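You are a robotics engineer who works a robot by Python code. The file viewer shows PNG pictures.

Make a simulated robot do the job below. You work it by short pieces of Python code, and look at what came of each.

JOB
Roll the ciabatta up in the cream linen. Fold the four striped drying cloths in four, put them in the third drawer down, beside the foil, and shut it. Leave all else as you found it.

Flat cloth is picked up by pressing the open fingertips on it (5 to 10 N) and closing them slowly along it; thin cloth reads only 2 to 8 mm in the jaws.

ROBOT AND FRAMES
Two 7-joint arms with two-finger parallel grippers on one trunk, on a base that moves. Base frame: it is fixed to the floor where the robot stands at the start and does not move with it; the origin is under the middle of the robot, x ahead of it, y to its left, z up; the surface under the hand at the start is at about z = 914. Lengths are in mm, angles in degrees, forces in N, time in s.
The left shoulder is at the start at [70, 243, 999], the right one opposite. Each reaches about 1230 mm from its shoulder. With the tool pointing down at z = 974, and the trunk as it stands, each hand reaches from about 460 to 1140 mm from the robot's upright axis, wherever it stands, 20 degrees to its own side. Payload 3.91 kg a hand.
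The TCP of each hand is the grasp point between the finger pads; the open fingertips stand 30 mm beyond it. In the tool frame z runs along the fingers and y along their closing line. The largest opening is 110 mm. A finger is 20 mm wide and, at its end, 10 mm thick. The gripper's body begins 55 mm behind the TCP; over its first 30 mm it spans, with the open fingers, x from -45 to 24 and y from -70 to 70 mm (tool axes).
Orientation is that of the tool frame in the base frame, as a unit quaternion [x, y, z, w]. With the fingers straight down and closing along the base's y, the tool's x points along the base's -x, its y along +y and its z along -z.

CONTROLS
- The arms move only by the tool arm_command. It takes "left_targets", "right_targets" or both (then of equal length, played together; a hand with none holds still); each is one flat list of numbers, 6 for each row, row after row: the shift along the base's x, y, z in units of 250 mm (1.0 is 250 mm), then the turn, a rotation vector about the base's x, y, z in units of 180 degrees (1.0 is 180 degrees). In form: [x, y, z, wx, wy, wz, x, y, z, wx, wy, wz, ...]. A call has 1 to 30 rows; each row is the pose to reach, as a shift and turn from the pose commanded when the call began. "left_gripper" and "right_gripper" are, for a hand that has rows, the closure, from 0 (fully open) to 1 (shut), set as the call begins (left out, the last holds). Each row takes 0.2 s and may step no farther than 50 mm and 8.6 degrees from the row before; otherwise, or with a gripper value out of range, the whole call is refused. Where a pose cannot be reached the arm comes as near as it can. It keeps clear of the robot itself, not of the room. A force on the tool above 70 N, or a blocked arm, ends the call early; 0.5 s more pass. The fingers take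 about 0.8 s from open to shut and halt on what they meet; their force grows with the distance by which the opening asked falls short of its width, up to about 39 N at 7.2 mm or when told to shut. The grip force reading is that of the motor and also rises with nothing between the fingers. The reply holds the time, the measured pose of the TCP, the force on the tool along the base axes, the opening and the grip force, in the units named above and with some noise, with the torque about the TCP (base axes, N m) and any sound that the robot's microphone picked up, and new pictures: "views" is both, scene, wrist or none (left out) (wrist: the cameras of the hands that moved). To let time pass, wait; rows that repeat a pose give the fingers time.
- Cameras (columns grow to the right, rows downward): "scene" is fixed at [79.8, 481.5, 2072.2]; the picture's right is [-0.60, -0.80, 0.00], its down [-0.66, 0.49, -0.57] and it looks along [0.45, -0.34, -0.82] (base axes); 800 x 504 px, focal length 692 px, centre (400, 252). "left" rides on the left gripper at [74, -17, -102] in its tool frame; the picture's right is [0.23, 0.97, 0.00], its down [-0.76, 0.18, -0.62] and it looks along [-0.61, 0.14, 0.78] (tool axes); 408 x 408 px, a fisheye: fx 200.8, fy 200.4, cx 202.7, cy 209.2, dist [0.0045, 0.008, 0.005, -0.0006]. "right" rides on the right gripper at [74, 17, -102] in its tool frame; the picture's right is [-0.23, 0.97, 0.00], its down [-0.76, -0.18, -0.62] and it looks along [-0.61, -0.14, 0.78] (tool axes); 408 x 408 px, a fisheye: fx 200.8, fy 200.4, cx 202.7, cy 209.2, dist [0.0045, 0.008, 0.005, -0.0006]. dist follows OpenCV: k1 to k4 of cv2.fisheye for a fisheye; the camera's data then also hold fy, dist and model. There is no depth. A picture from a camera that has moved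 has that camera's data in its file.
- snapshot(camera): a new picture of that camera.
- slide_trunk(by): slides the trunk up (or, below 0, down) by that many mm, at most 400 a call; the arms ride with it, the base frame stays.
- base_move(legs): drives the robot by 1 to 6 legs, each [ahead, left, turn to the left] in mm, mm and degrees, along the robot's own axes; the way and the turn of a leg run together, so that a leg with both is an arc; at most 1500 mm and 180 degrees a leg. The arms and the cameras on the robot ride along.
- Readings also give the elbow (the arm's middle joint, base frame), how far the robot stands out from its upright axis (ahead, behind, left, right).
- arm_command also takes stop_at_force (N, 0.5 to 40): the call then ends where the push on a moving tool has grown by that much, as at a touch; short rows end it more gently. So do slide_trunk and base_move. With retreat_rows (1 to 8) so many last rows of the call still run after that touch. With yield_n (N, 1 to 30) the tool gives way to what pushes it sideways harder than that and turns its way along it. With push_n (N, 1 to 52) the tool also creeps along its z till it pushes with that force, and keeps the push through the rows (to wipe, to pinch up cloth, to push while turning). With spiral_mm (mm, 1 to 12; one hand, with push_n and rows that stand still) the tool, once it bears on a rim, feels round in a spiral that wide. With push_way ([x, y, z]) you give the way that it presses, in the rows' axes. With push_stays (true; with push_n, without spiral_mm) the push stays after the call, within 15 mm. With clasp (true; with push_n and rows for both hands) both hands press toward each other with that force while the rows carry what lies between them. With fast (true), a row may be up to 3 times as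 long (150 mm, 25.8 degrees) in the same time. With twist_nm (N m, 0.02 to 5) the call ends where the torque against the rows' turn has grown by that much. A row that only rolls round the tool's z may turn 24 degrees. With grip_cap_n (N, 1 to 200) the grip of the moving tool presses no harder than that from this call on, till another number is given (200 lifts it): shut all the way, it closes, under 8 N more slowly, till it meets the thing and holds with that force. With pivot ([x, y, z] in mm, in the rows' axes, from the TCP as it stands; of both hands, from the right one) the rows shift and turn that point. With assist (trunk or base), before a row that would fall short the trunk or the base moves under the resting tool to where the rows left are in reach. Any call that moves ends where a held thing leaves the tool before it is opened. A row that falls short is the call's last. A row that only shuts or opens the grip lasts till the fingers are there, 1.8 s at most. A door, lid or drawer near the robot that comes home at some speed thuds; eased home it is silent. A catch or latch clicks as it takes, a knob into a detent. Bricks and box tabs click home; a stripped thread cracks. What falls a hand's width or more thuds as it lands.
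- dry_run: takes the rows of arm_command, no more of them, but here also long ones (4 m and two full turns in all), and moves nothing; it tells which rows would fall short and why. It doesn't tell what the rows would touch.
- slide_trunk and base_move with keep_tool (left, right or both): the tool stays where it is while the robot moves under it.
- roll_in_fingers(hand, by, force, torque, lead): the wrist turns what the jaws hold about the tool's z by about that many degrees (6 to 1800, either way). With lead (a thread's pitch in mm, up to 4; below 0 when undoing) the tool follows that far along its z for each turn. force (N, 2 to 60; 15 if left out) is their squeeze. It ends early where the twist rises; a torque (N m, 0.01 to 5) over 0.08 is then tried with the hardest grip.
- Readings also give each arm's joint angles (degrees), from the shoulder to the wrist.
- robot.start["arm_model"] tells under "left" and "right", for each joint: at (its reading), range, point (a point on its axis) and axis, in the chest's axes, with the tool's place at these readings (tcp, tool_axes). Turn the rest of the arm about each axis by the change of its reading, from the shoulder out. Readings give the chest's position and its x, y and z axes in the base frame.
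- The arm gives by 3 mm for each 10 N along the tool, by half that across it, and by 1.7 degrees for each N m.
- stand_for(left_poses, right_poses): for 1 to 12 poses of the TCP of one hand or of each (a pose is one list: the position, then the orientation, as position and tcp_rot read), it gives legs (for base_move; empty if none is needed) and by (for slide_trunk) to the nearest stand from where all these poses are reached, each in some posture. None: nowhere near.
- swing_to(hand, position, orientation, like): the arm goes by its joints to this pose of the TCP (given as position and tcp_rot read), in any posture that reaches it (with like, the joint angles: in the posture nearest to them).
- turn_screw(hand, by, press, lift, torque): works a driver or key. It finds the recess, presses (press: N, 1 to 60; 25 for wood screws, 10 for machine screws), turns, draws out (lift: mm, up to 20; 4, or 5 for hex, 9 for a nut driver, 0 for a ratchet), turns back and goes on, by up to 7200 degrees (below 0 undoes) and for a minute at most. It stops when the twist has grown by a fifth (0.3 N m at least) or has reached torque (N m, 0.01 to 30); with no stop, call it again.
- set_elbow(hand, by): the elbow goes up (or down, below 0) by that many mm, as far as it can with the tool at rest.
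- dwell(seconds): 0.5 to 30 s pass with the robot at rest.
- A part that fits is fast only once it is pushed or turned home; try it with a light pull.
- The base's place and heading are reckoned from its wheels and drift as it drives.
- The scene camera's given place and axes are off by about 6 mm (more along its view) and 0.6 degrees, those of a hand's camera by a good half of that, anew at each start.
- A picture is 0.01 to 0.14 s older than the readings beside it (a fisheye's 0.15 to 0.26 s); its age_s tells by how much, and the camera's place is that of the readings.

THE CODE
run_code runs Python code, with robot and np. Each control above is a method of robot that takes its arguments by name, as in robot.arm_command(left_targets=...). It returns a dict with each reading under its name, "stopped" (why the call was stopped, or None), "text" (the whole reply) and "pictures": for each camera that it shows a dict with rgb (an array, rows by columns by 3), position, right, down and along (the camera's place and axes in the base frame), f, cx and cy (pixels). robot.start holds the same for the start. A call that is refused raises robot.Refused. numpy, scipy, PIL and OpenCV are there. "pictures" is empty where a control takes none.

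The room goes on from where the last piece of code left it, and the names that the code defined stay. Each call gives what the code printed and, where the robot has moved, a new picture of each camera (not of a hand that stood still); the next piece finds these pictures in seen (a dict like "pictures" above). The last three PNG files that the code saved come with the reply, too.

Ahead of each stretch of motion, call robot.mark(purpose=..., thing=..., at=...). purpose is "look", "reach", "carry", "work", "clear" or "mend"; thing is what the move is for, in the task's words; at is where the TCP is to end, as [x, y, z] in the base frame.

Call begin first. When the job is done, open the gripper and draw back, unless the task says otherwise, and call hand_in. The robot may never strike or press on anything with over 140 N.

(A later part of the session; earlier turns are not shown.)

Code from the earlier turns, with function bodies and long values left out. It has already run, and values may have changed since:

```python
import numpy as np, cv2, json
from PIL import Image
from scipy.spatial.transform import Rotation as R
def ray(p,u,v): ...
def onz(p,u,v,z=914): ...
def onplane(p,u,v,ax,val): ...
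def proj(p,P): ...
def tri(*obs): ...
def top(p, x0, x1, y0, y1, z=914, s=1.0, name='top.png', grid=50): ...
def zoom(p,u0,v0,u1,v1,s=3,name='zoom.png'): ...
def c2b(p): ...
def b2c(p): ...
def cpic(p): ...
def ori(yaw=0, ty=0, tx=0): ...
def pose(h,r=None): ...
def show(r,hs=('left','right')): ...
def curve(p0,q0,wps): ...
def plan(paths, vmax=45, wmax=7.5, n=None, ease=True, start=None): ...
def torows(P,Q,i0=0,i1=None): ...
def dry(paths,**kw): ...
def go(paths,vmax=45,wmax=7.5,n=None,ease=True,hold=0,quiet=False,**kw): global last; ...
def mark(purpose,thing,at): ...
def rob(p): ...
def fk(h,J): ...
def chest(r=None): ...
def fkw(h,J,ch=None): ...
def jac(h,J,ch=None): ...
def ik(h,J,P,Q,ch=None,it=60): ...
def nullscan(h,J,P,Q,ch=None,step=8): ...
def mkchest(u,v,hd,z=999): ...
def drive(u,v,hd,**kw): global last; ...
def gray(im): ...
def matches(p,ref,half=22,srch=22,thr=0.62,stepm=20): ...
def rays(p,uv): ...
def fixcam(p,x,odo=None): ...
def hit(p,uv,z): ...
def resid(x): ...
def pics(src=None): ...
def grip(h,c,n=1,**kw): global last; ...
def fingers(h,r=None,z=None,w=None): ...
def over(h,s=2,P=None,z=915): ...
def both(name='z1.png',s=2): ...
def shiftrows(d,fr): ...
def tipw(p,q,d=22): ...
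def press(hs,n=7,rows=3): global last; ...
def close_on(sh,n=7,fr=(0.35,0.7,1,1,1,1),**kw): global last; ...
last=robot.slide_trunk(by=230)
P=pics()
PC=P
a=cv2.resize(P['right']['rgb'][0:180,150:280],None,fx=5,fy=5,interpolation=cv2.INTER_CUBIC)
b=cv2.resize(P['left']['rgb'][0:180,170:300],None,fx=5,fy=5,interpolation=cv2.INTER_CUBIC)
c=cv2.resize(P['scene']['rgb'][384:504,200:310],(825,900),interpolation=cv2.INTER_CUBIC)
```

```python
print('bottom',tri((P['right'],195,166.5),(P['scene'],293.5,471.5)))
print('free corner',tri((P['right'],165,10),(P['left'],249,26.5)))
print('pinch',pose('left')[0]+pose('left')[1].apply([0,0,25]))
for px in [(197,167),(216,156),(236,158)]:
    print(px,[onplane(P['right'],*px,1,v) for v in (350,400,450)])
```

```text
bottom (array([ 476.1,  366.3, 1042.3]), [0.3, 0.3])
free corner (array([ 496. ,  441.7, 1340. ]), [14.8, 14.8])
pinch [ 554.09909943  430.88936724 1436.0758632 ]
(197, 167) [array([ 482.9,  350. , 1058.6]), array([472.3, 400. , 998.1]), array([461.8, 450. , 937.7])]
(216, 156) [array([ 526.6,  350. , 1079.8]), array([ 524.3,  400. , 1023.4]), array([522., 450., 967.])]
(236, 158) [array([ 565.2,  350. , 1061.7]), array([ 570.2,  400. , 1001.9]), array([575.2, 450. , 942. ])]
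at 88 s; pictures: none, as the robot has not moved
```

```python
def epi(pa,uv,pb,ds):
    o,d=ray(pa,*uv)
    for t in ds:
        X=o+d*t; print(t,np.round(X),np.round(proj(pb,X),1))
epi(P['left'],(249,26.5),P['right'],range(160,341,20))
print()
for uv in [(165,10),(172,46)]:
    epi(P['right'],uv,P['left'],range(340,521,30)); print()
im=cv2.resize(P['right']['rgb'][0:70,150:230],None,fx=10,fy=10,interpolation=cv2.INTER_CUBIC)
im2=cv2.resize(np.clip(P['left']['rgb'][0:180,190:290].astype(float)**0.7*5.5,0,255).astype(np.uint8),None,fx=6,fy=6,interpolation=cv2.INTER_CUBIC)
Image.fromarray(im).save('z1.png');Image.fromarray(im2).save('z2.png')
```

```text
160 [ 478.  438. 1347.] [144.2  16. ]
180 [ 484.  441. 1328.] [152.5  24.6]
200 [ 491.  444. 1310.] [160.3  33. ]
220 [ 497.  447. 1291.] [167.8  41.1]
240 [ 504.  450. 1272.] [174.8  49. ]
260 [ 510.  452. 1253.] [181.4  56.7]
280 [ 517.  455. 1235.] [187.6  64. ]
300 [ 523.  458. 1216.] [193.5  71.1]
320 [ 529.  461. 1197.] [199.   77.8]
340 [ 536.  464. 1179.] [204.1  84.3]

340 [ 511.  423. 1347.] [215.4  56.8]
370 [ 509.  452. 1344.] [252.5  63.4]
400 [ 507.  482. 1341.] [286.2  72.1]
430 [ 504.  512. 1339.] [315.5  81.9]
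460 [ 502.  542. 1336.] [340.3  91.9]
490 [ 499.  572. 1333.] [361.  101.6]
520 [ 497.  601. 1330.] [378.2 110.6]

340 [ 505.  412. 1290.] [210.9  22.6]
370 [ 502.  440. 1282.] [241.   25.3]
400 [ 499.  469. 1274.] [268.6  29.8]
430 [ 496.  498. 1266.] [293.3  35.4]
460 [ 493.  527. 1258.] [314.9  41.7]
490 [ 490.  556. 1250.] [333.7  48.2]
520 [ 487.  584. 1242.] [350.   54.6]
at 88 s; pictures: z1.png, z2.png
```

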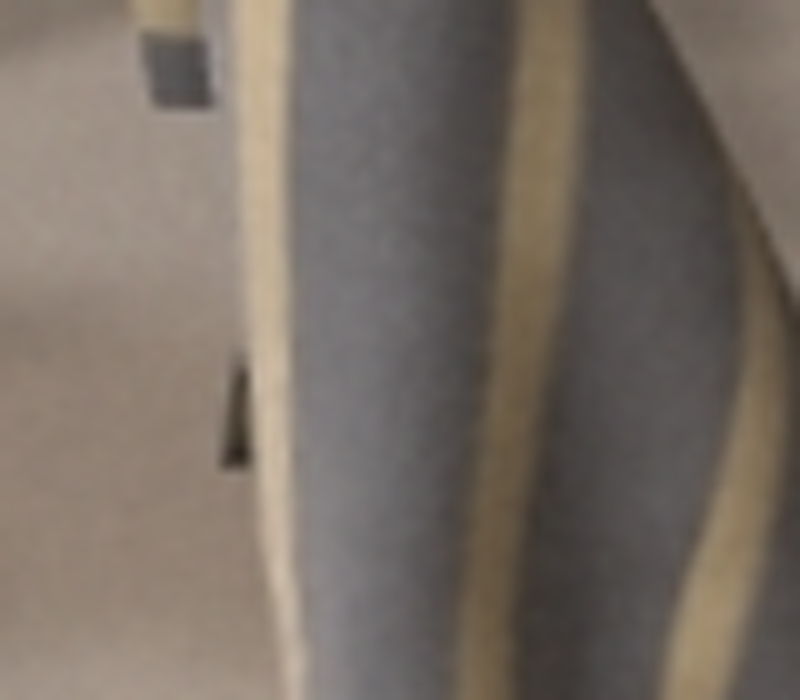

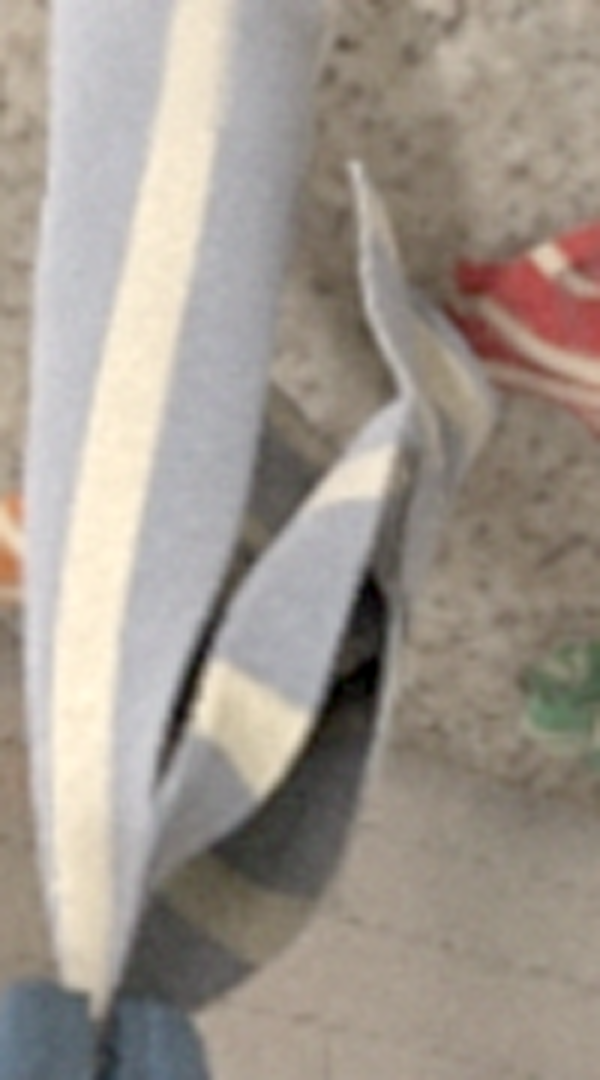

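```python
def aim(az,dn,roll=0):
    # fingers point along azimuth az, dn degrees below level; camera on top; roll about the fingers
    a=np.radians(az);d=np.radians(dn)
    z=np.array([np.cos(a)*np.cos(d),np.sin(a)*np.cos(d),-np.sin(d)]); x=np.array([np.cos(a)*np.sin(d),np.sin(a)*np.sin(d),np.cos(d)])
    return R.from_matrix(np.array([x,np.cross(z,x),z]).T)*R.from_euler('z',roll,degrees=True)
def Rz(a): return R.from_euler('z',a,degrees=True)
paths={'left':[tipw([560,440,1405],Rz(60)*ori(0,-15),25)],'right':[([470,275,1262],aim(70,15))]}
dry(paths)
mark('reach','blue striped cloth',[470,275,1262])
go(paths,vmax=25,wmax=6,right_gripper=0.55)
```

```text
dry 9 every row is in reach
left [ 555.5  434.4 1430.3] z [ 0.13  0.22 -0.97] y [-0.87  0.5  -0.  ] F [-0.4  0.1 -0.4] w 1.7 g 34.3 elb [ 140.  690. 1496.] J [ 133.   46. -105.   97.  105. -105.   99.]
right [ 468.8  274.7 1263. ] z [ 0.33  0.91 -0.26] y [ 0.94 -0.34  0.  ] F [0.1 0.3 0.6] w 49.1 g 0.1 elb [ 309. -273. 1641.] J [ 144.   16. -136.  128.  -28.  -30.  -18.]
t 93.3 stopped None base [-141.   35.] 8.4 chest z 1229.1
   left joints allow a turn about the tool's z of: [270.0, -70.0] | right joints allow a turn about the tool's z of: [350.0, -170.0]
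at 94 s; pictures: scene, right, left
```

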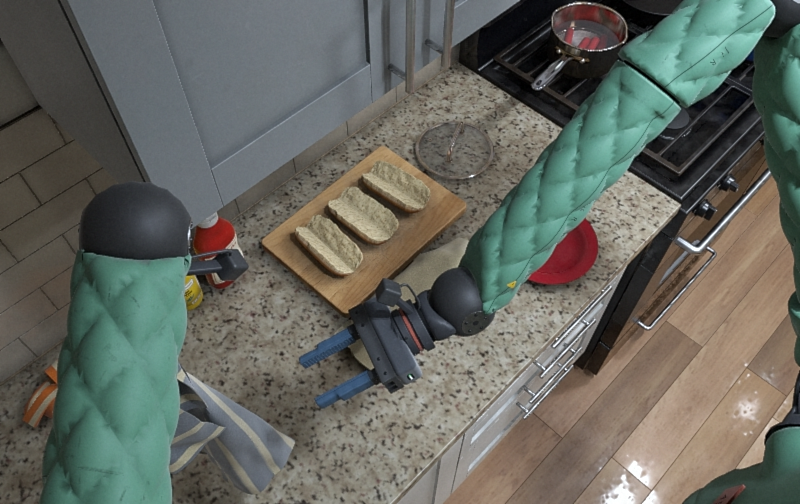

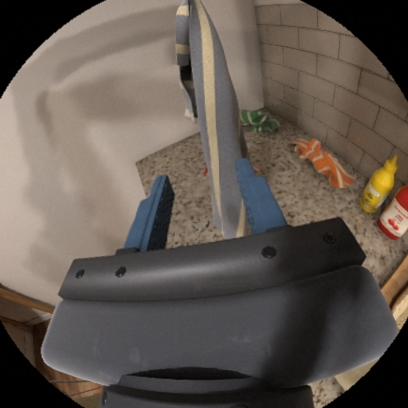

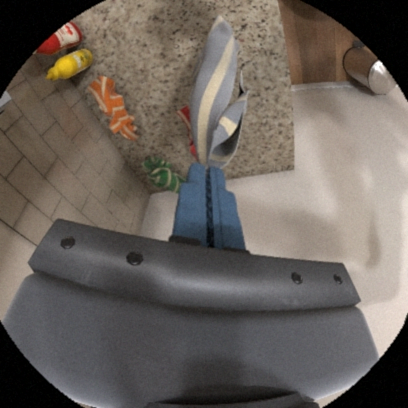

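```python
def crop(p,u0,v0,u1,v1,s,gam=1.0,ticks=10):
    im=cv2.resize(np.ascontiguousarray(p['rgb'][v0:v1,u0:u1]),None,fx=s,fy=s,interpolation=cv2.INTER_CUBIC)
    if gam!=1: im=(255*(im/255.)**gam).astype(np.uint8)
    if ticks:
        for u in range((u0//ticks+1)*ticks,u1,ticks):
            x=int((u-u0+0.5)*s); cv2.line(im,(x,0),(x,5),(255,255,0),1)
            if u%(2*ticks)==0: cv2.putText(im,str(u),(x-12,17),0,0.4,(255,255,0),1)
        for v in range((v0//ticks+1)*ticks,v1,ticks):
            y=int((v-v0+0.5)*s); cv2.line(im,(0,y),(5,y),(255,255,0),1)
            if v%(2*ticks)==0: cv2.putText(im,str(v),(7,y+4),0,0.4,(255,255,0),1)
    return im
def side(name,*ims):
    H=max(i.shape[0] for i in ims)
    Image.fromarray(np.hstack([np.pad(i,((0,H-i.shape[0]),(0,4),(0,0))) for i in ims])).save(name)
P=pics(); PD=P
side('z1.png',crop(P['right'],155,0,255,150,6,0.75),crop(P['left'],180,10,270,175,6,0.8))
side('z2.png',crop(P['scene'],155,360,305,504,6,0.8))
```

```text
at 94 s; pictures: z1.png, z2.png
```

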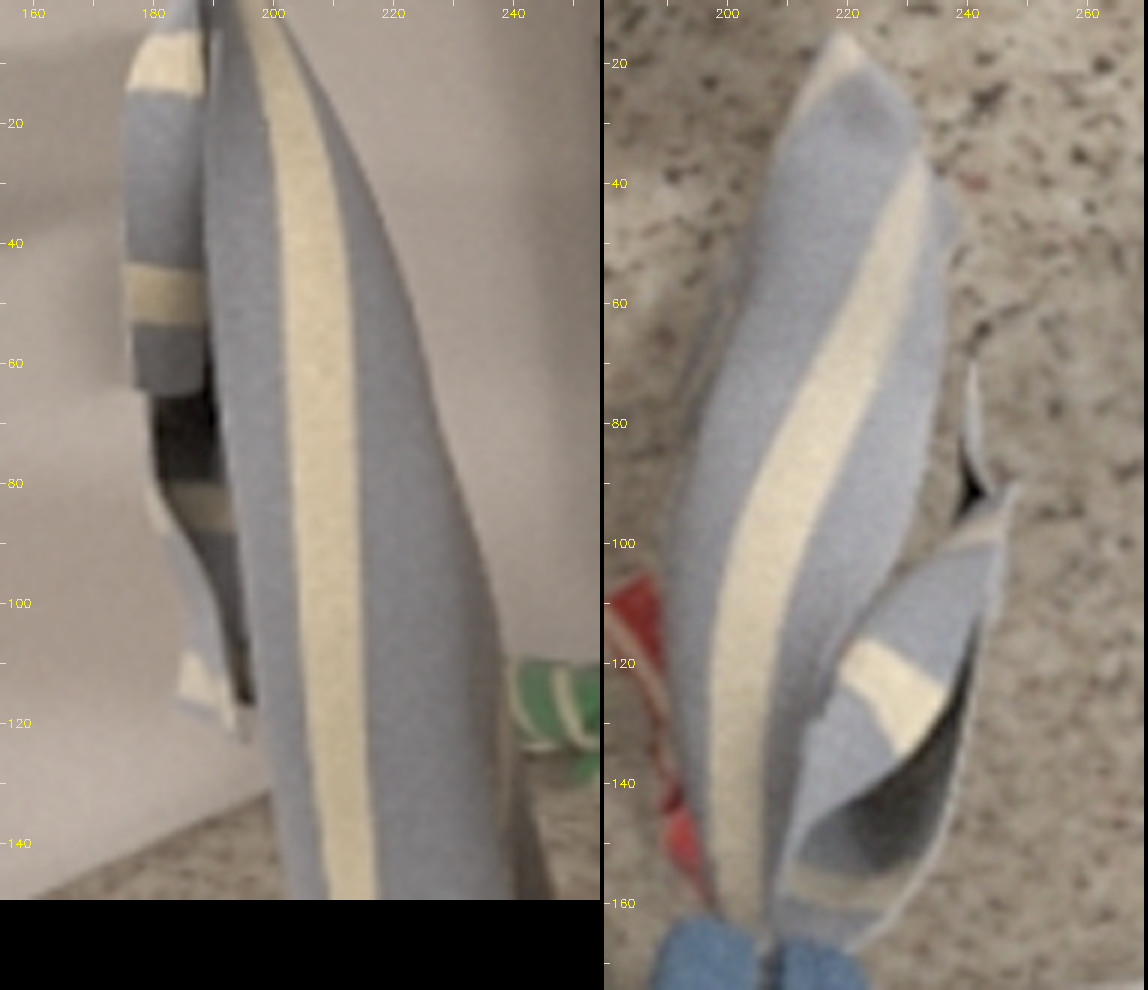

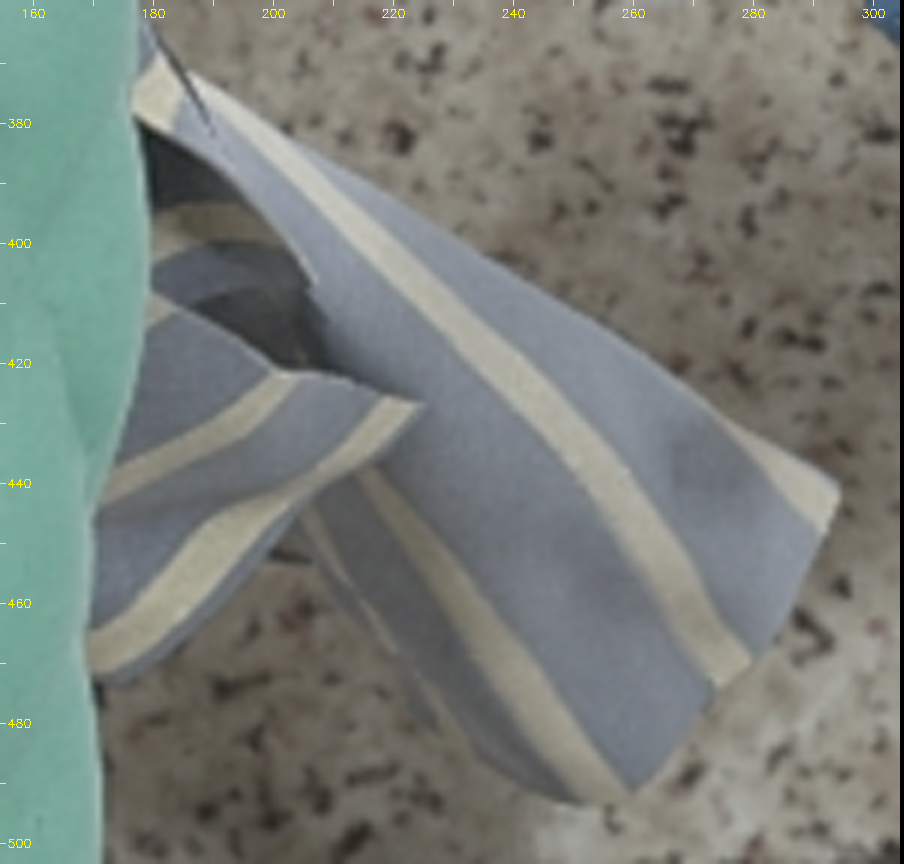

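```python
print('B',tri((P['right'],195,123),(P['left'],240.5,69.5),(P['scene'],225,427)))
print('B edge',tri((P['right'],185,118),(P['scene'],170,474)))
print('stripe2',tri((P['right'],180,85),(P['scene'],202,422)))
print('A',tri((P['right'],177,64),(P['left'],248,90)))
for uv in [(197,123),(192,70),(238,110),(225,70)]:
    print(uv); epi(P['right'],uv,P['scene'],range(220,301,20))
```

```text
B (array([ 514.1,  413.2, 1239.3]), [1.5, 2.5, 2.2])
B edge (array([ 524.1,  494.6, 1210.9]), [3.2, 3.2])
stripe2 (array([ 516.7,  431.4, 1287.1]), [2.2, 2.2])
A (array([ 513.8,  416.9, 1315.8]), [1.2, 1.2])
(197, 123)
220 [ 508.  379. 1255.] [248.  409.3]
240 [ 512.  396. 1246.] [236.1 418.8]
260 [ 517.  413. 1236.] [224.3 428.2]
280 [ 521.  430. 1227.] [212.6 437.6]
300 [ 526.  448. 1218.] [201.  446.9]
(192, 70)
220 [ 523.  396. 1308.] [220.9 392.9]
240 [ 529.  414. 1304.] [205.8 401.5]
260 [ 535.  433. 1299.] [190.7 410. ]
280 [ 540.  451. 1295.] [175.5 418.6]
300 [ 546.  470. 1290.] [160.3 427.3]
(238, 110)
220 [ 551.  365. 1260.] [235.5 377.1]
240 [ 559.  381. 1251.] [222.8 383.7]
260 [ 568.  396. 1242.] [210.3 390.1]
280 [ 576.  412. 1233.] [197.9 396.5]
300 [ 585.  428. 1224.] [185.6 402.9]
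(225, 70)
220 [ 552.  382. 1302.] [216.8 371.2]
240 [ 561.  399. 1296.] [201.8 377.6]
260 [ 569.  416. 1291.] [186.8 383.9]
280 [ 578.  434. 1286.] [171.9 390.3]
300 [ 587.  451. 1281.] [156.9 396.6]
at 94 s; pictures: none, as the robot has not moved
```

```python
B=np.array([514,413,1239.]); qg=aim(42,15)
T=B+qg.apply([2,-12,-12])
paths={'right':[(T+qg.apply([0,0,-55]),qg)]}
dry(paths)
mark('reach','blue striped cloth',T)
go(paths,vmax=25,wmax=6,right_gripper=0.67,views='both')
P=pics(last['pictures']); P['left']=pics(robot.snapshot(camera='left')['pictures'])['left']
side('z1.png',crop(P['right'],140,20,270,200,5,0.75),crop(P['left'],180,10,300,175,5,0.8))
print(proj(P['right'],B),proj(P['left'],B),proj(P['scene'],B))
```

```text
dry 5 every row is in reach
right [ 458.7  380.  1258. ] z [ 0.71  0.65 -0.26] y [ 0.67 -0.74  0.  ] F [0.5 0.  0.5] w 36.0 g 0.1 elb [ 255.  -90. 1676.] J [ 148.   -4. -129.  122.   23.  -49.  -35.]
t 98.4 stopped None base [-141.   35.] 8.4 chest z 1228.9
   right joints allow a turn about the tool's z of: [330.0, -40.0]
[215.54367068 155.42088506] [238.69644683  68.10948013] [225.4847261  428.74725216]
at 100 s; pictures: scene, right, z1.png
```

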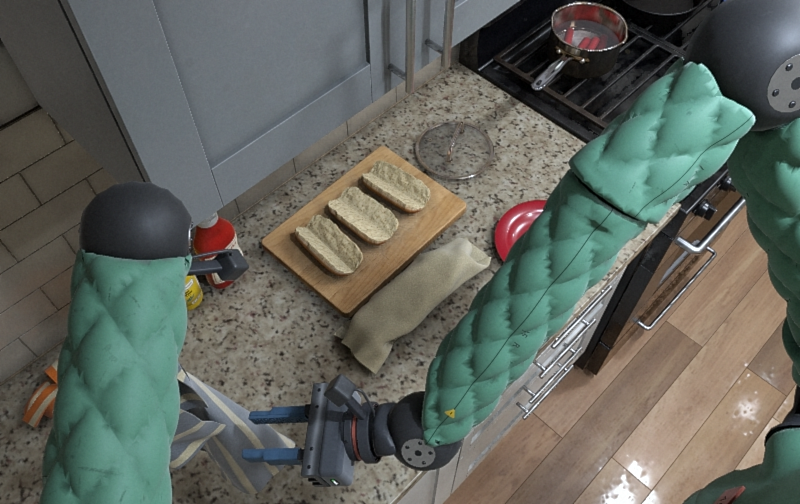

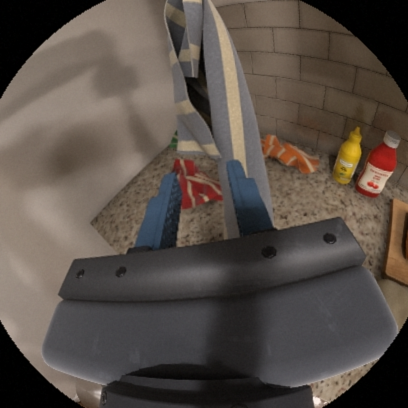

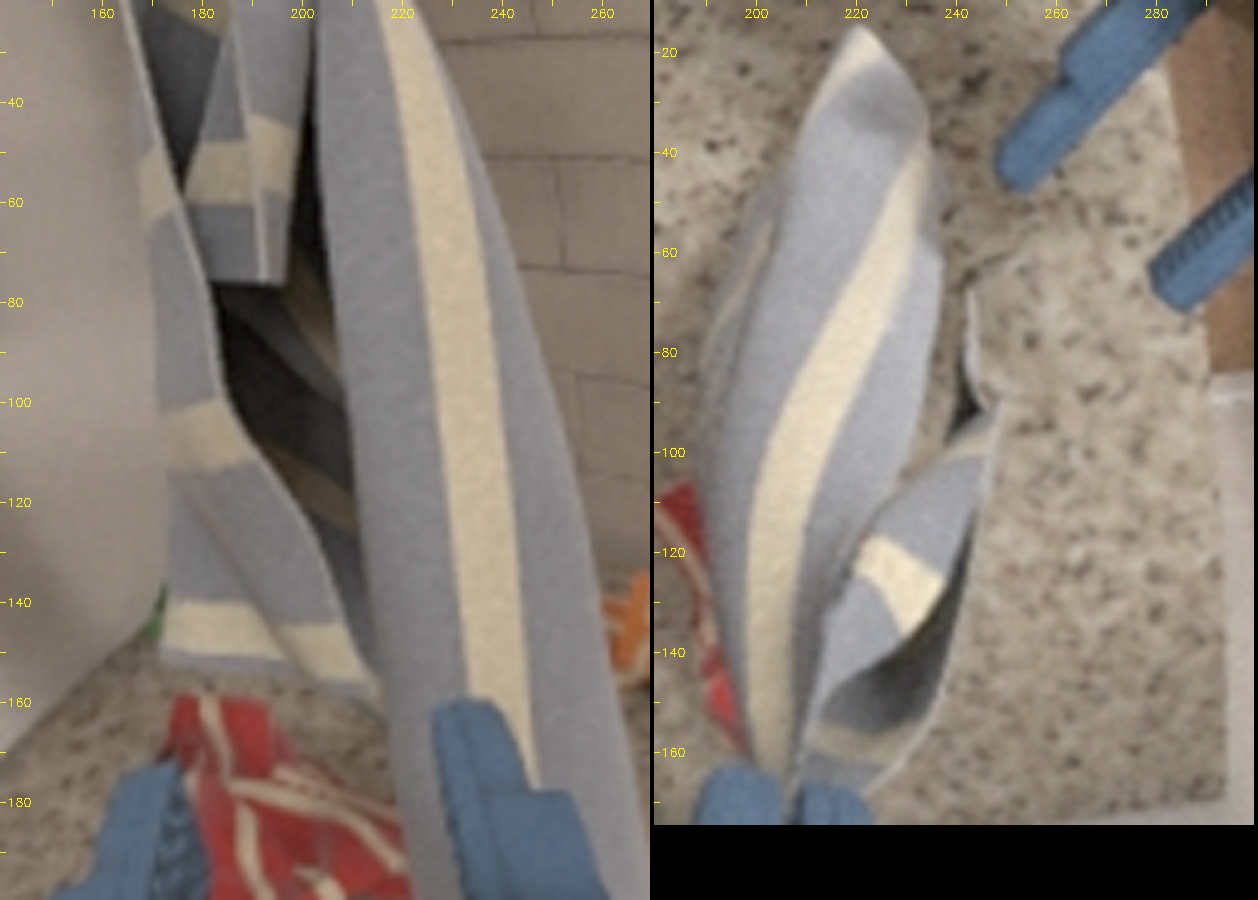

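```python
B,e=tri((P['right'],216.5,160),(P['left'],242.5,66.5)); print(B,e)
p,q=pose('right'); print(q.inv().apply(B-p))
T=B+qg.apply([4,-14,-10])
go({'right':[(T,qg)]},vmax=14,views='wrist')
P=pics(last['pictures']); P['left']=pics(robot.snapshot(camera='left')['pictures'])['left']
side('z1.png',crop(P['right'],140,80,280,260,5,0.75),crop(P['left'],180,10,300,175,5,0.8))
```

```text
[ 509.6  410.8 1237.9] [1.5, 1.5]
[-4.22820513 11.4586532  61.64975269]
right [ 493.4  415.1 1245. ] z [ 0.72  0.64 -0.26] y [ 0.67 -0.75  0.  ] F [-0.1  0.   0.3] w 36.0 g 0.1 elb [ 275.  -61. 1654.] J [ 145.   -6. -130.  116.   23.  -47.  -36.]
t 101.5 stopped None base [-141.   35.] 8.4 chest z 1228.9
   right joints allow a turn about the tool's z of: [320.0, -20.0]
at 103 s; pictures: scene, right, z1.png
```

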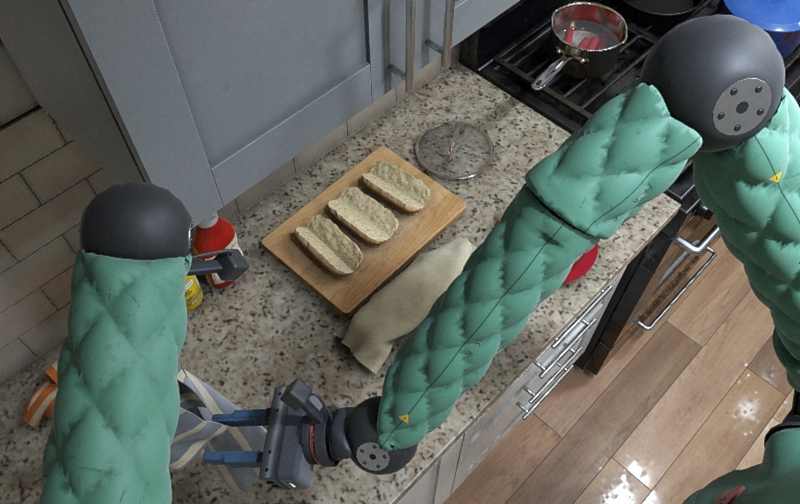

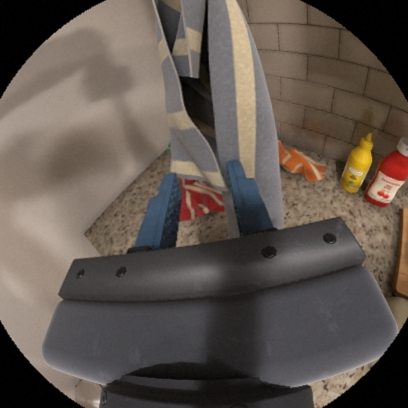

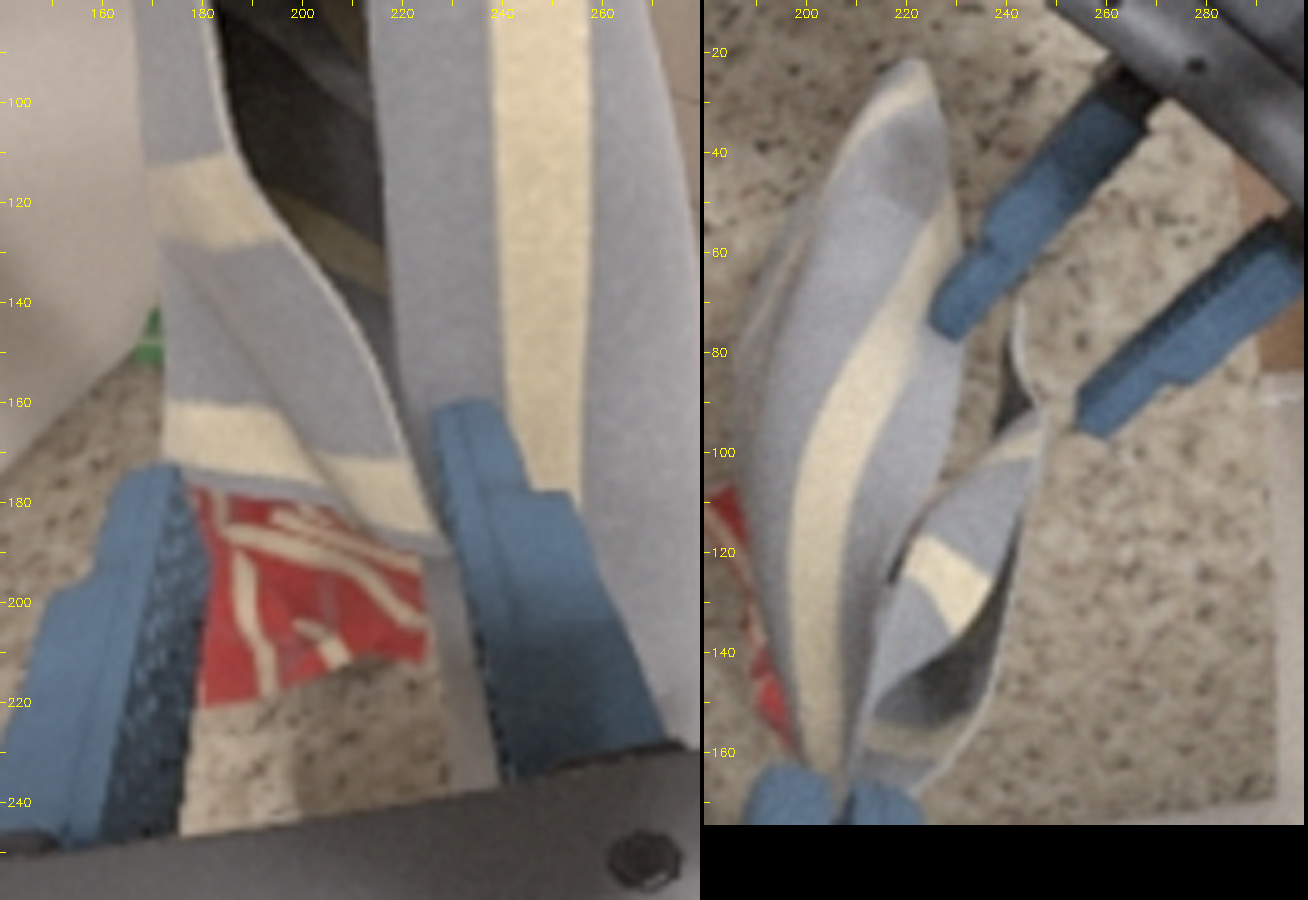

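```python
print('cab corner',tri((PC['left'],114,177),(PC['scene'],178,237)))
grip('right',1,grip_cap_n=200)
paths={'right':[([490,360,1300],aim(55,35)),([515,270,1425],aim(78,65))],
       'left':[tipw([552,440,1405],Rz(25)*ori(0,-20),25),tipw([540,425,1405],ori(0,-25),25)]}
dry(paths)
mark('work','blue striped cloth',[515,270,1425])
go(paths,vmax=25,wmax=6)
```

```text
cab corner (array([ 680. ,  324.1, 1395. ]), [2.6, 2.6])
right [ 493.2  414.3 1244.7] z [ 0.72  0.64 -0.25] y [ 0.67 -0.74  0.  ] F [ 0.5 -0.2  0.3] w 1.9 g 38.8 elb [ 277.  -62. 1653.] J [ 145.   -6. -130.  116.   23.  -48.  -36.]
t 104.4 stopped None base [-141.   35.] 8.4 chest z 1228.9
   right joints allow a turn about the tool's z of: [320.0, -20.0]
dry 11 every row is in reach
right [ 515.2  270.3 1425.4] z [ 0.09  0.41 -0.91] y [ 0.98 -0.21  0.  ] F [ 0.3  0.5 -0.5] w 1.9 g 39.2 elb [ 171. -182. 1731.] J [ 161.    4. -141.   97.   -2.   49.  -34.]
left [ 528.8  424.6 1427.7] z [ 0.42  0.   -0.91] y [-0.  1.  0.] F [ 0.2 -0.8 -0.1] w 1.7 g 34.1 elb [  94.  743. 1442.] J [130.  55. -97. 108. 101. -90.  45.]
t 108.6 stopped None base [-141.   35.] 8.4 chest z 1229.0
   left joints allow a turn about the tool's z of: [210.0, -130.0] | right joints allow a turn about the tool's z of: [210.0, -180.0]
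at 109 s; pictures: scene, right, left
```

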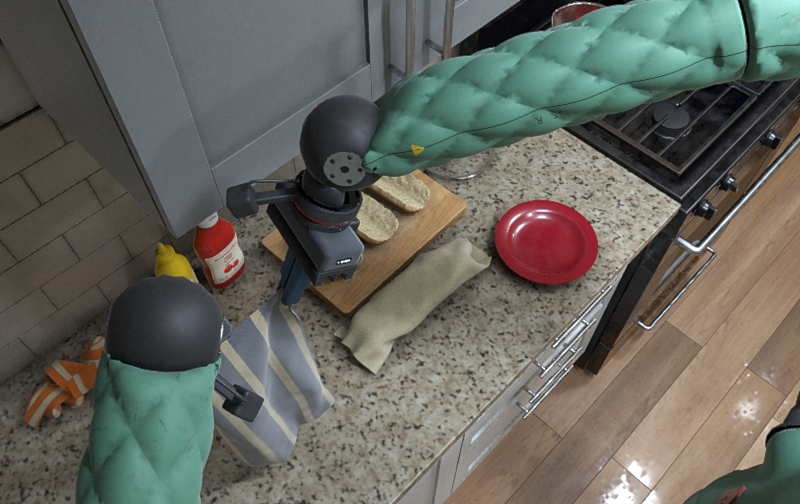

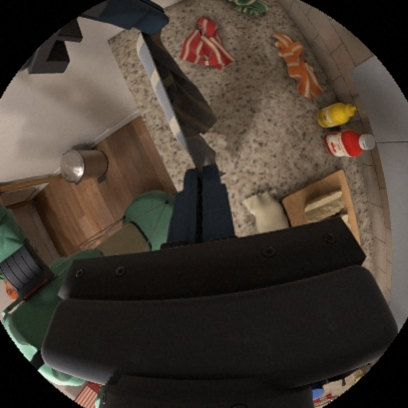

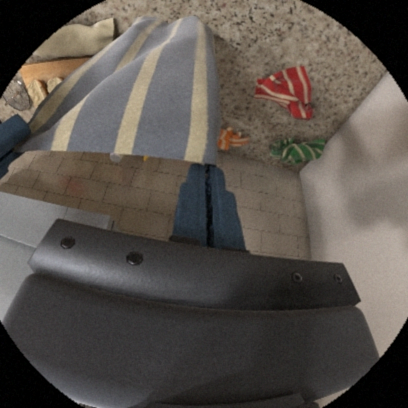

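```python
grip('left',0.55)
paths={'left':[([490,475,1400],Rz(-15)*ori(0,-40)),([445,455,1210],aim(-45,20,180))],
       'right':[([520,285,1445],aim(78,67)),([525,315,1480],aim(78,72))]}
dry(paths)
mark('reach','blue striped cloth',[445,455,1210])
go(paths,vmax=30,wmax=6)
```

```text
left [ 529.3  424.5 1427.7] z [ 0.43  0.   -0.91] y [0.   1.   0.01] F [0.3 0.1 0. ] w 49.1 g 0.0 elb [  94.  743. 1441.] J [129.  55. -97. 108. 101. -90.  44.]
t 111.7 stopped None base [-141.   35.] 8.4 chest z 1229.4
   left joints allow a turn about the tool's z of: [210.0, -130.0]
dry 10 every row is in reach
left [ 445.2  455.3 1209.9] z [ 0.66 -0.67 -0.34] y [ 0.71  0.71 -0.  ] F [ 1.8 -2.   1.4] w 49.1 g 0.0 elb [-120.  828. 1241.] J [ 106.   87. -100.  130.  117.  -26.  -24.]
right [ 525.1  315.  1479.2] z [ 0.06  0.31 -0.95] y [ 0.98 -0.2  -0.  ] F [ 0.4 -0.2 -0.2] w 1.9 g 39.3 elb [ 261. -191. 1684.] J [ 149.    8. -123.   84.  -24.   66.  -16.]
t 115.5 stopped None base [-141.   35.] 8.4 chest z 1228.5
   left joints allow a turn about the tool's z of: [140.0, -200.0] | right joints allow a turn about the tool's z of: [210.0, -180.0]
at 116 s; pictures: scene, right, left
```

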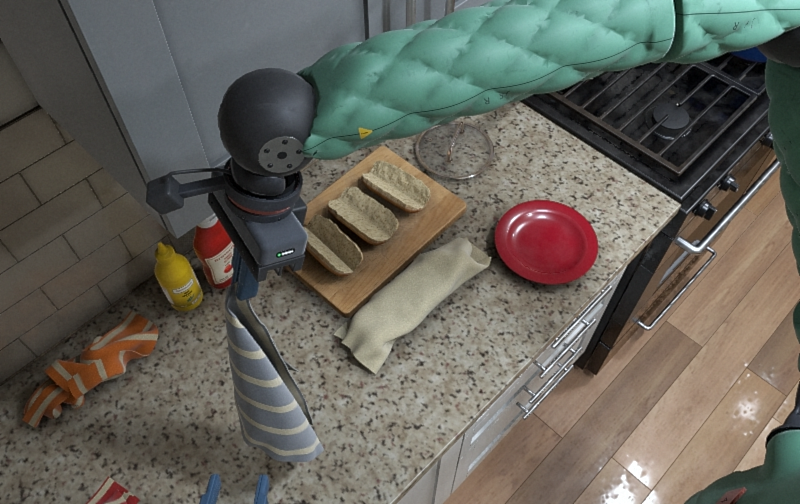

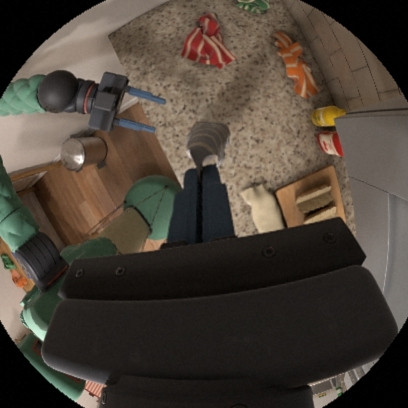

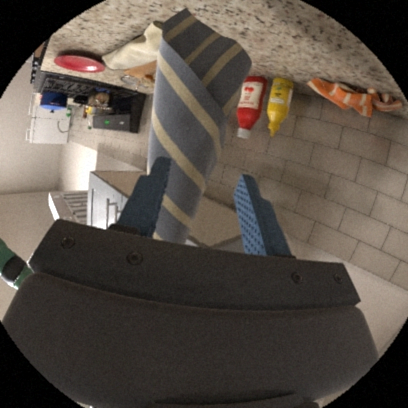

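```python
P=pics()
side('z1.png',crop(P['scene'],215,290,335,470,5,0.8),crop(P['left'],135,0,265,180,5,0.8))
side('z2.png',crop(P['right'],170,105,245,180,9,0.6))
```

```text
at 116 s; pictures: z1.png, z2.png
```

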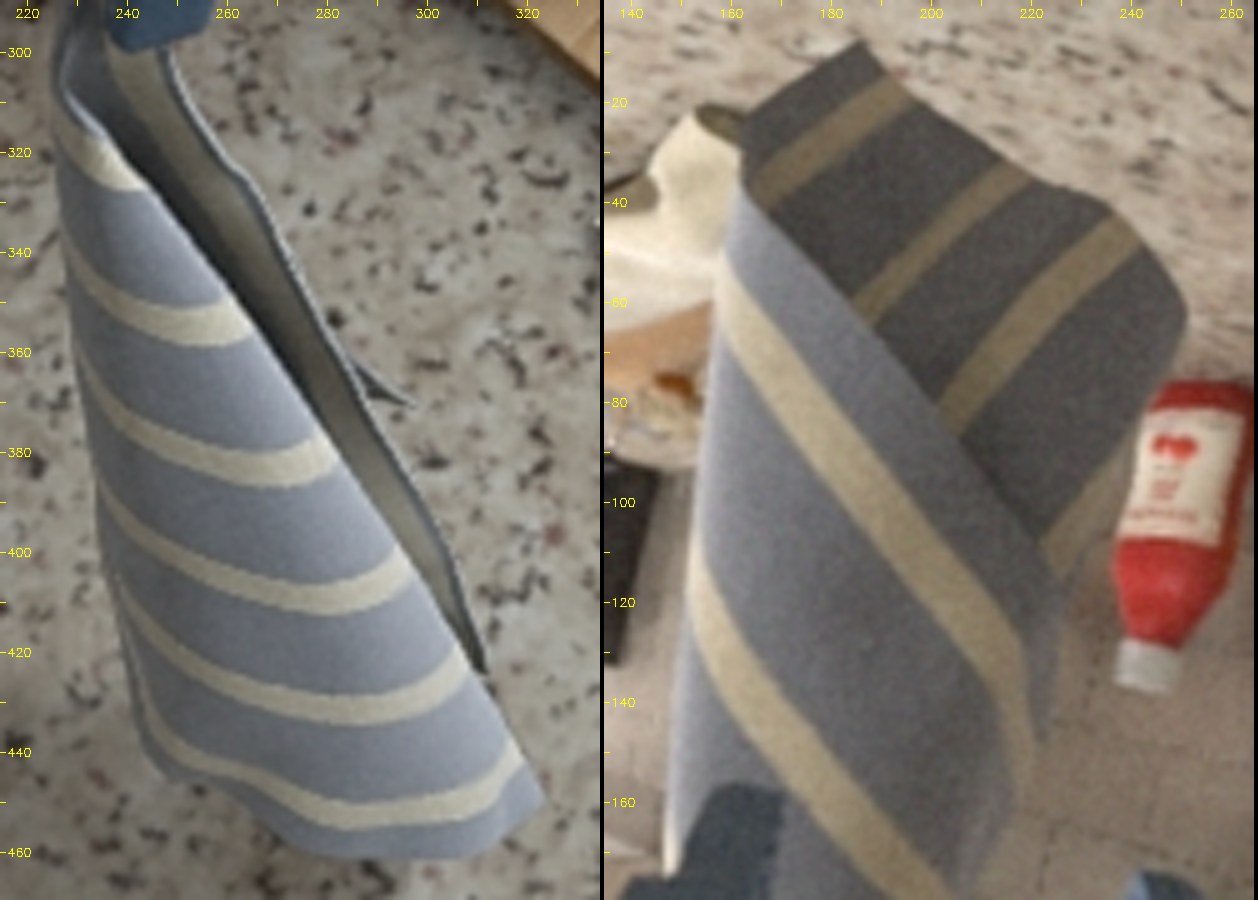

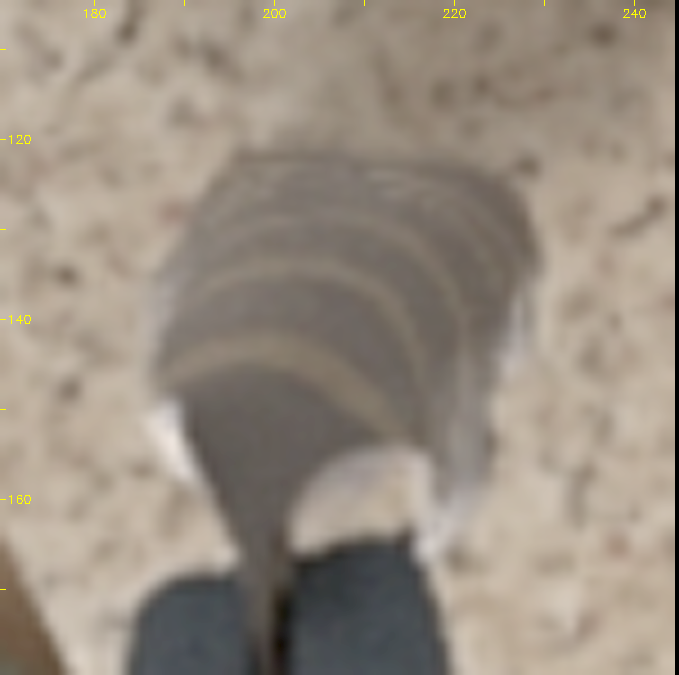

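```python
pin=pose('right')[0]+pose('right')[1].apply([0,0,15]); print(pin)
o,d=ray(P['scene'],323.5,449)
for t in range(940,1101,20):
    X=o+d*t; print(np.round(X),round(np.linalg.norm(X-pin)),np.round(proj(P['left'],X),1),np.round(proj(P['right'],X),1))
print(tri((P['scene'],308,461),(P['left'],162,37)),tri((P['scene'],278,461),(P['left'],190,67)),tri((P['scene'],246,445),(P['left'],225,115)))
epi(P['left'],(186,8),P['scene'],range(200,360,25))
```

```text
[ 525.99261898  319.62645946 1464.96037503]
[ 425.  335. 1188.] 295 [ 98.2 139.3] [165.6 167.1]
[ 431.  332. 1169.] 311 [105.8 120.7] [170.6 165.9]
[ 437.  329. 1150.] 327 [113.6 103.3] [175.2 164.7]
[ 443.  326. 1131.] 344 [121.5  87.2] [179.6 163.7]
[ 449.  323. 1112.] 361 [129.4  72.5] [183.6 162.8]
[ 455.  320. 1093.] 378 [137.   59.2] [187.3 161.9]
[ 461.  317. 1074.] 396 [144.3  47.1] [190.9 161.1]
[ 467.  315. 1056.] 414 [151.2  36.3] [194.1 160.3]
[ 472.  312. 1037.] 432 [157.8  26.5] [197.2 159.6]
(array([ 464.7,  343.8, 1067.1]), [0.8, 0.8]) (array([ 483.6,  378.4, 1101.9]), [0.5, 0.5]) (array([ 520.4,  401.5, 1140.5]), [2.3, 2.3])
200 [ 446.  395. 1059.] [290. 497.]
225 [ 458.  378. 1044.] [295.1 485.8]
250 [ 469.  362. 1029.] [300.  475.2]
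275 [ 481.  345. 1015.] [304.6 465. ]
300 [ 492.  329. 1000.] [309.  455.3]
325 [504. 312. 985.] [313.3 446. ]
350 [515. 295. 970.] [317.3 437. ]
at 116 s; pictures: none, as the robot has not moved
```

```python
def snap(*cs):
    out={}
    for c in cs or ('scene','left','right'): out.update(pics(robot.snapshot(camera=c)['pictures']))
    return out
P=snap()
side('z1.png',crop(P['scene'],215,290,335,470,5,0.8),crop(P['left'],105,0,265,180,5,0.8))
side('z2.png',crop(P['right'],170,105,245,180,9,0.6))
```

```text
at 120 s; pictures: z1.png, z2.png
```

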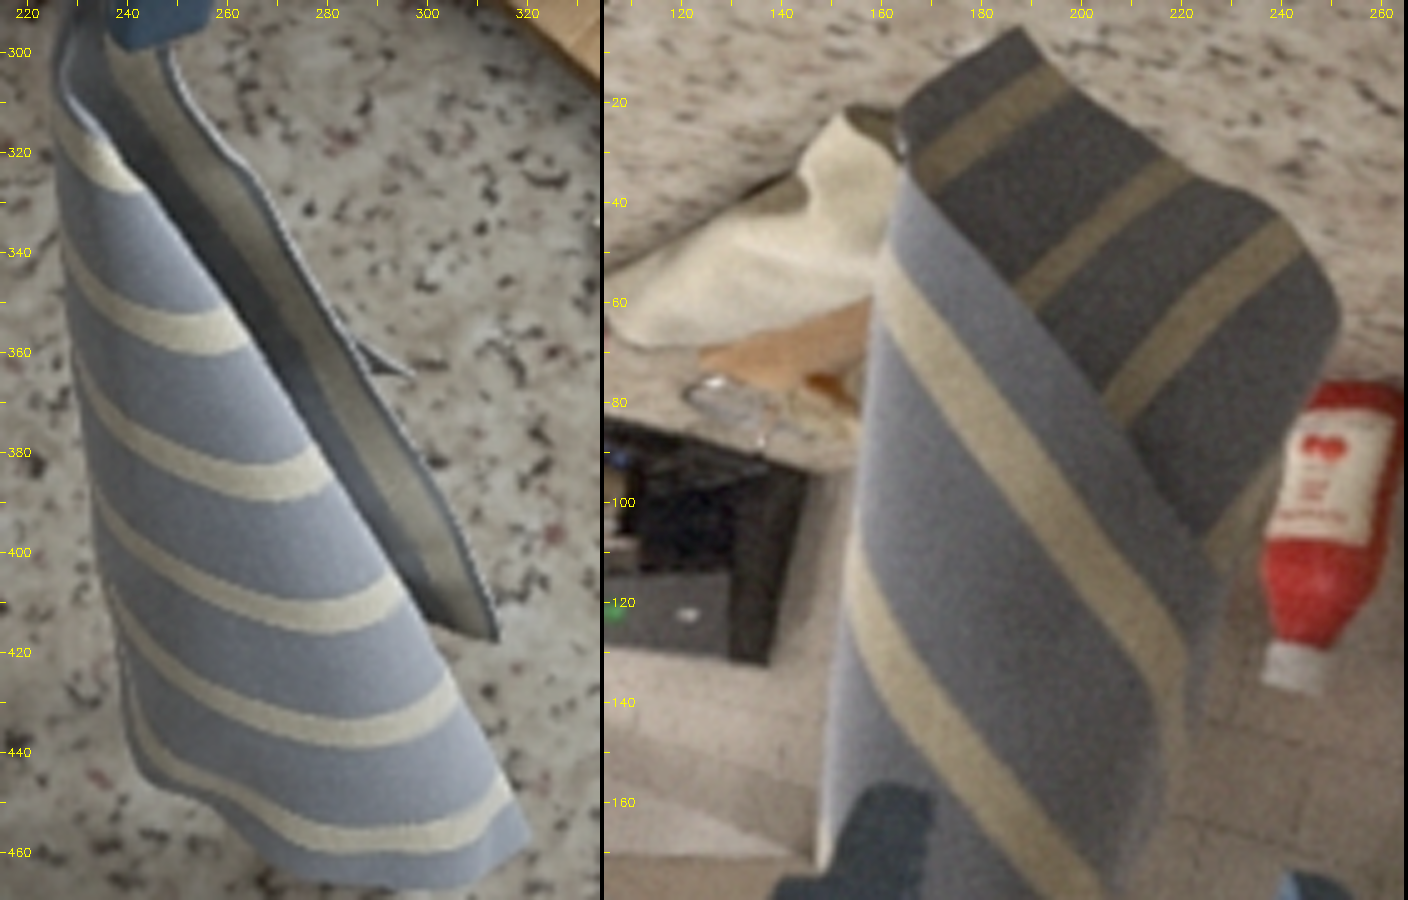

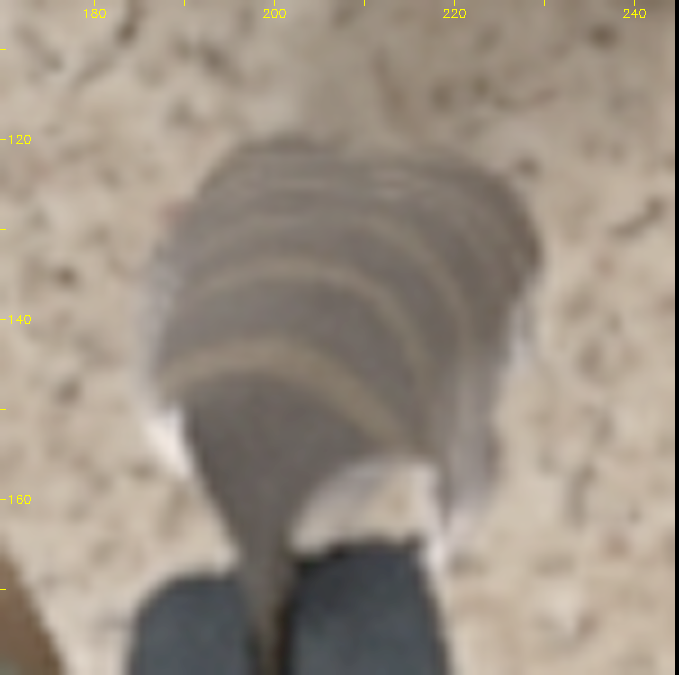

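```python
paths={'right':[tipw([526,320,1500],ori(-115,0,0),15)],'left':[([425,410,1145],aim(-15,20,180))]}
dry(paths)
mark('reach','blue striped cloth',[425,410,1145])
go(paths,vmax=25,wmax=6.5,hold=3)
```

```text
dry 6 every row is in reach
right [ 526.   320.9 1515.6] z [ 0.   -0.01 -1.  ] y [ 0.91 -0.42  0.  ] F [ 0.   0.2 -0.5] w 1.9 g 39.1 elb [ 265. -118. 1675.] J [ 148.    0. -122.   71.  -28.   90.   -3.]
left [ 425.3  409.8 1145.3] z [ 0.91 -0.24 -0.35] y [0.26 0.97 0.  ] F [ 1.3 -1.7  0.9] w 49.1 g 0.0 elb [ -82.  828. 1238.] J [  99.   83. -101.  145.   26.  -41.   69.]
t 122.0 stopped None base [-141.   35.] 8.4 chest z 1228.9
   left joints allow a turn about the tool's z of: [250.0, -100.0] | right joints allow a turn about the tool's z of: [190.0, -190.0]
at 122 s; pictures: scene, right, left
```

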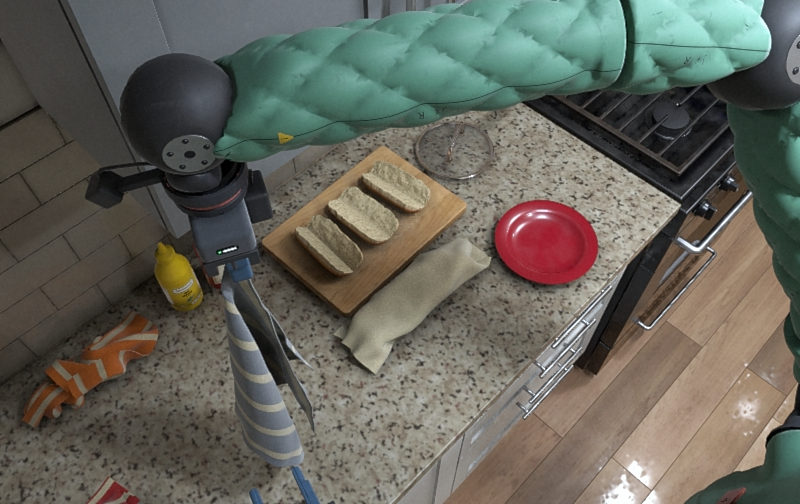

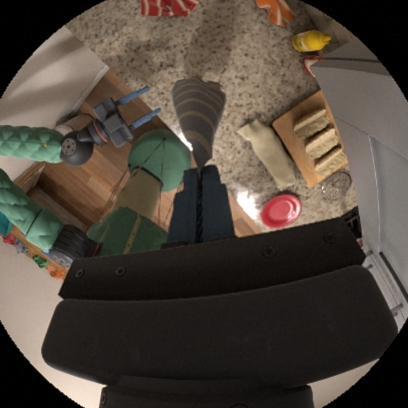

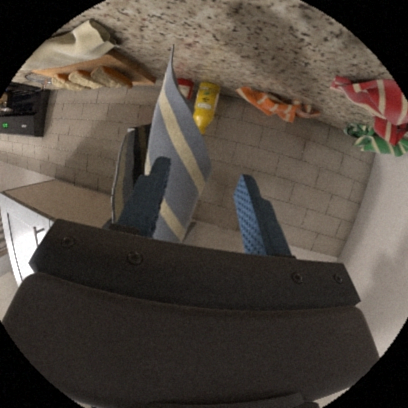

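```python
P=snap()
side('z1.png',crop(P['scene'],215,270,335,480,4,0.8),crop(P['left'],100,30,230,250,4,0.8),crop(P['right'],160,65,240,175,6,0.7))
```

```text
at 124 s; pictures: z1.png
```

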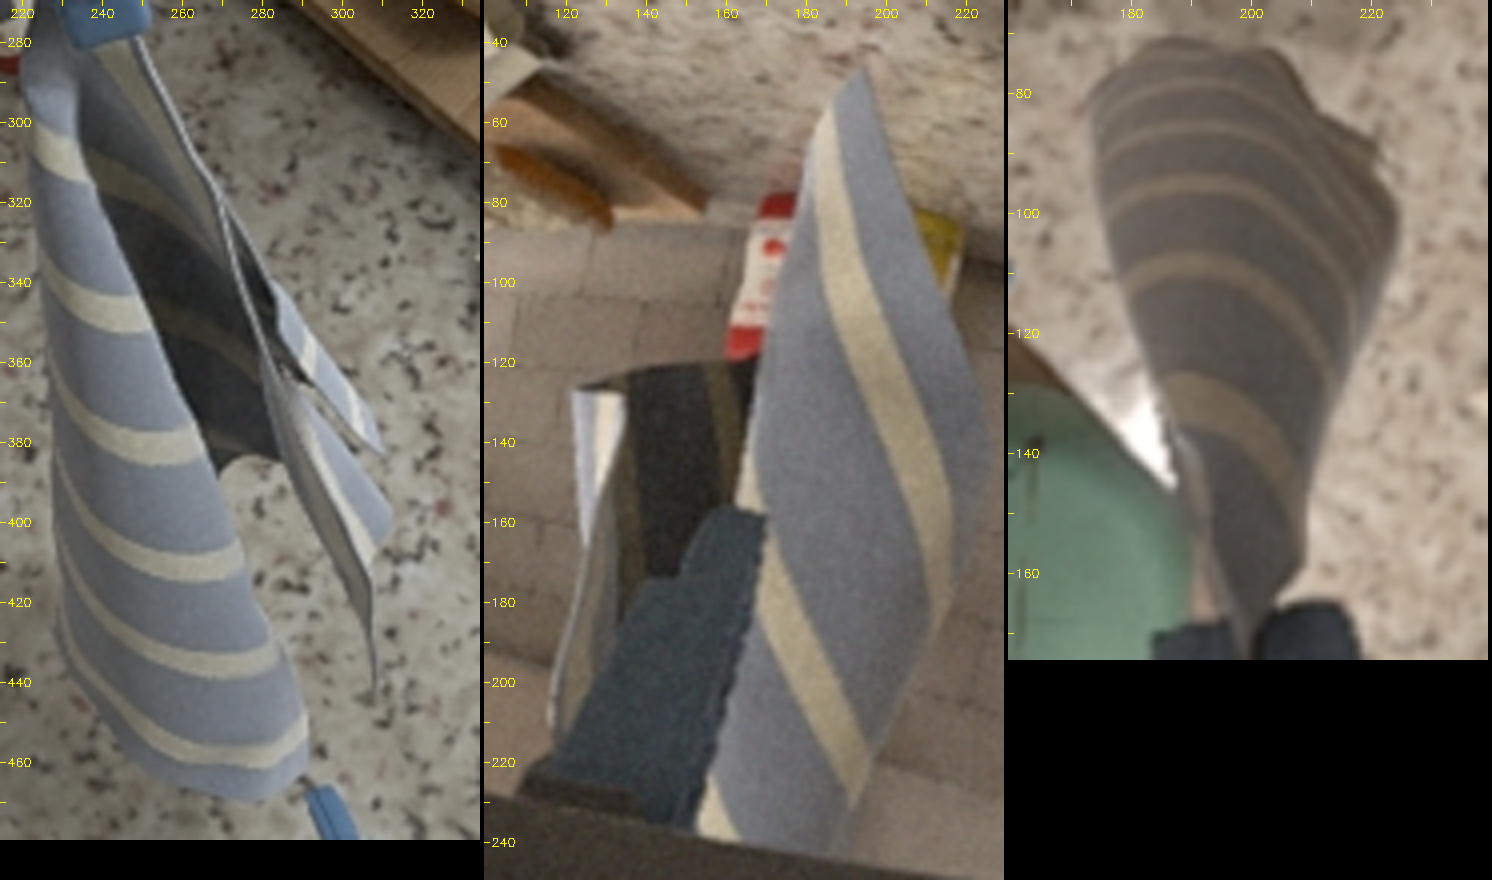

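```python
last=robot.dwell(seconds=2)
P=snap('scene','left')
side('z1.png',crop(P['scene'],235,330,335,480,6,0.8),crop(P['left'],85,100,185,250,6,0.8))
```

```text
at 126 s; pictures: scene, z1.png
```

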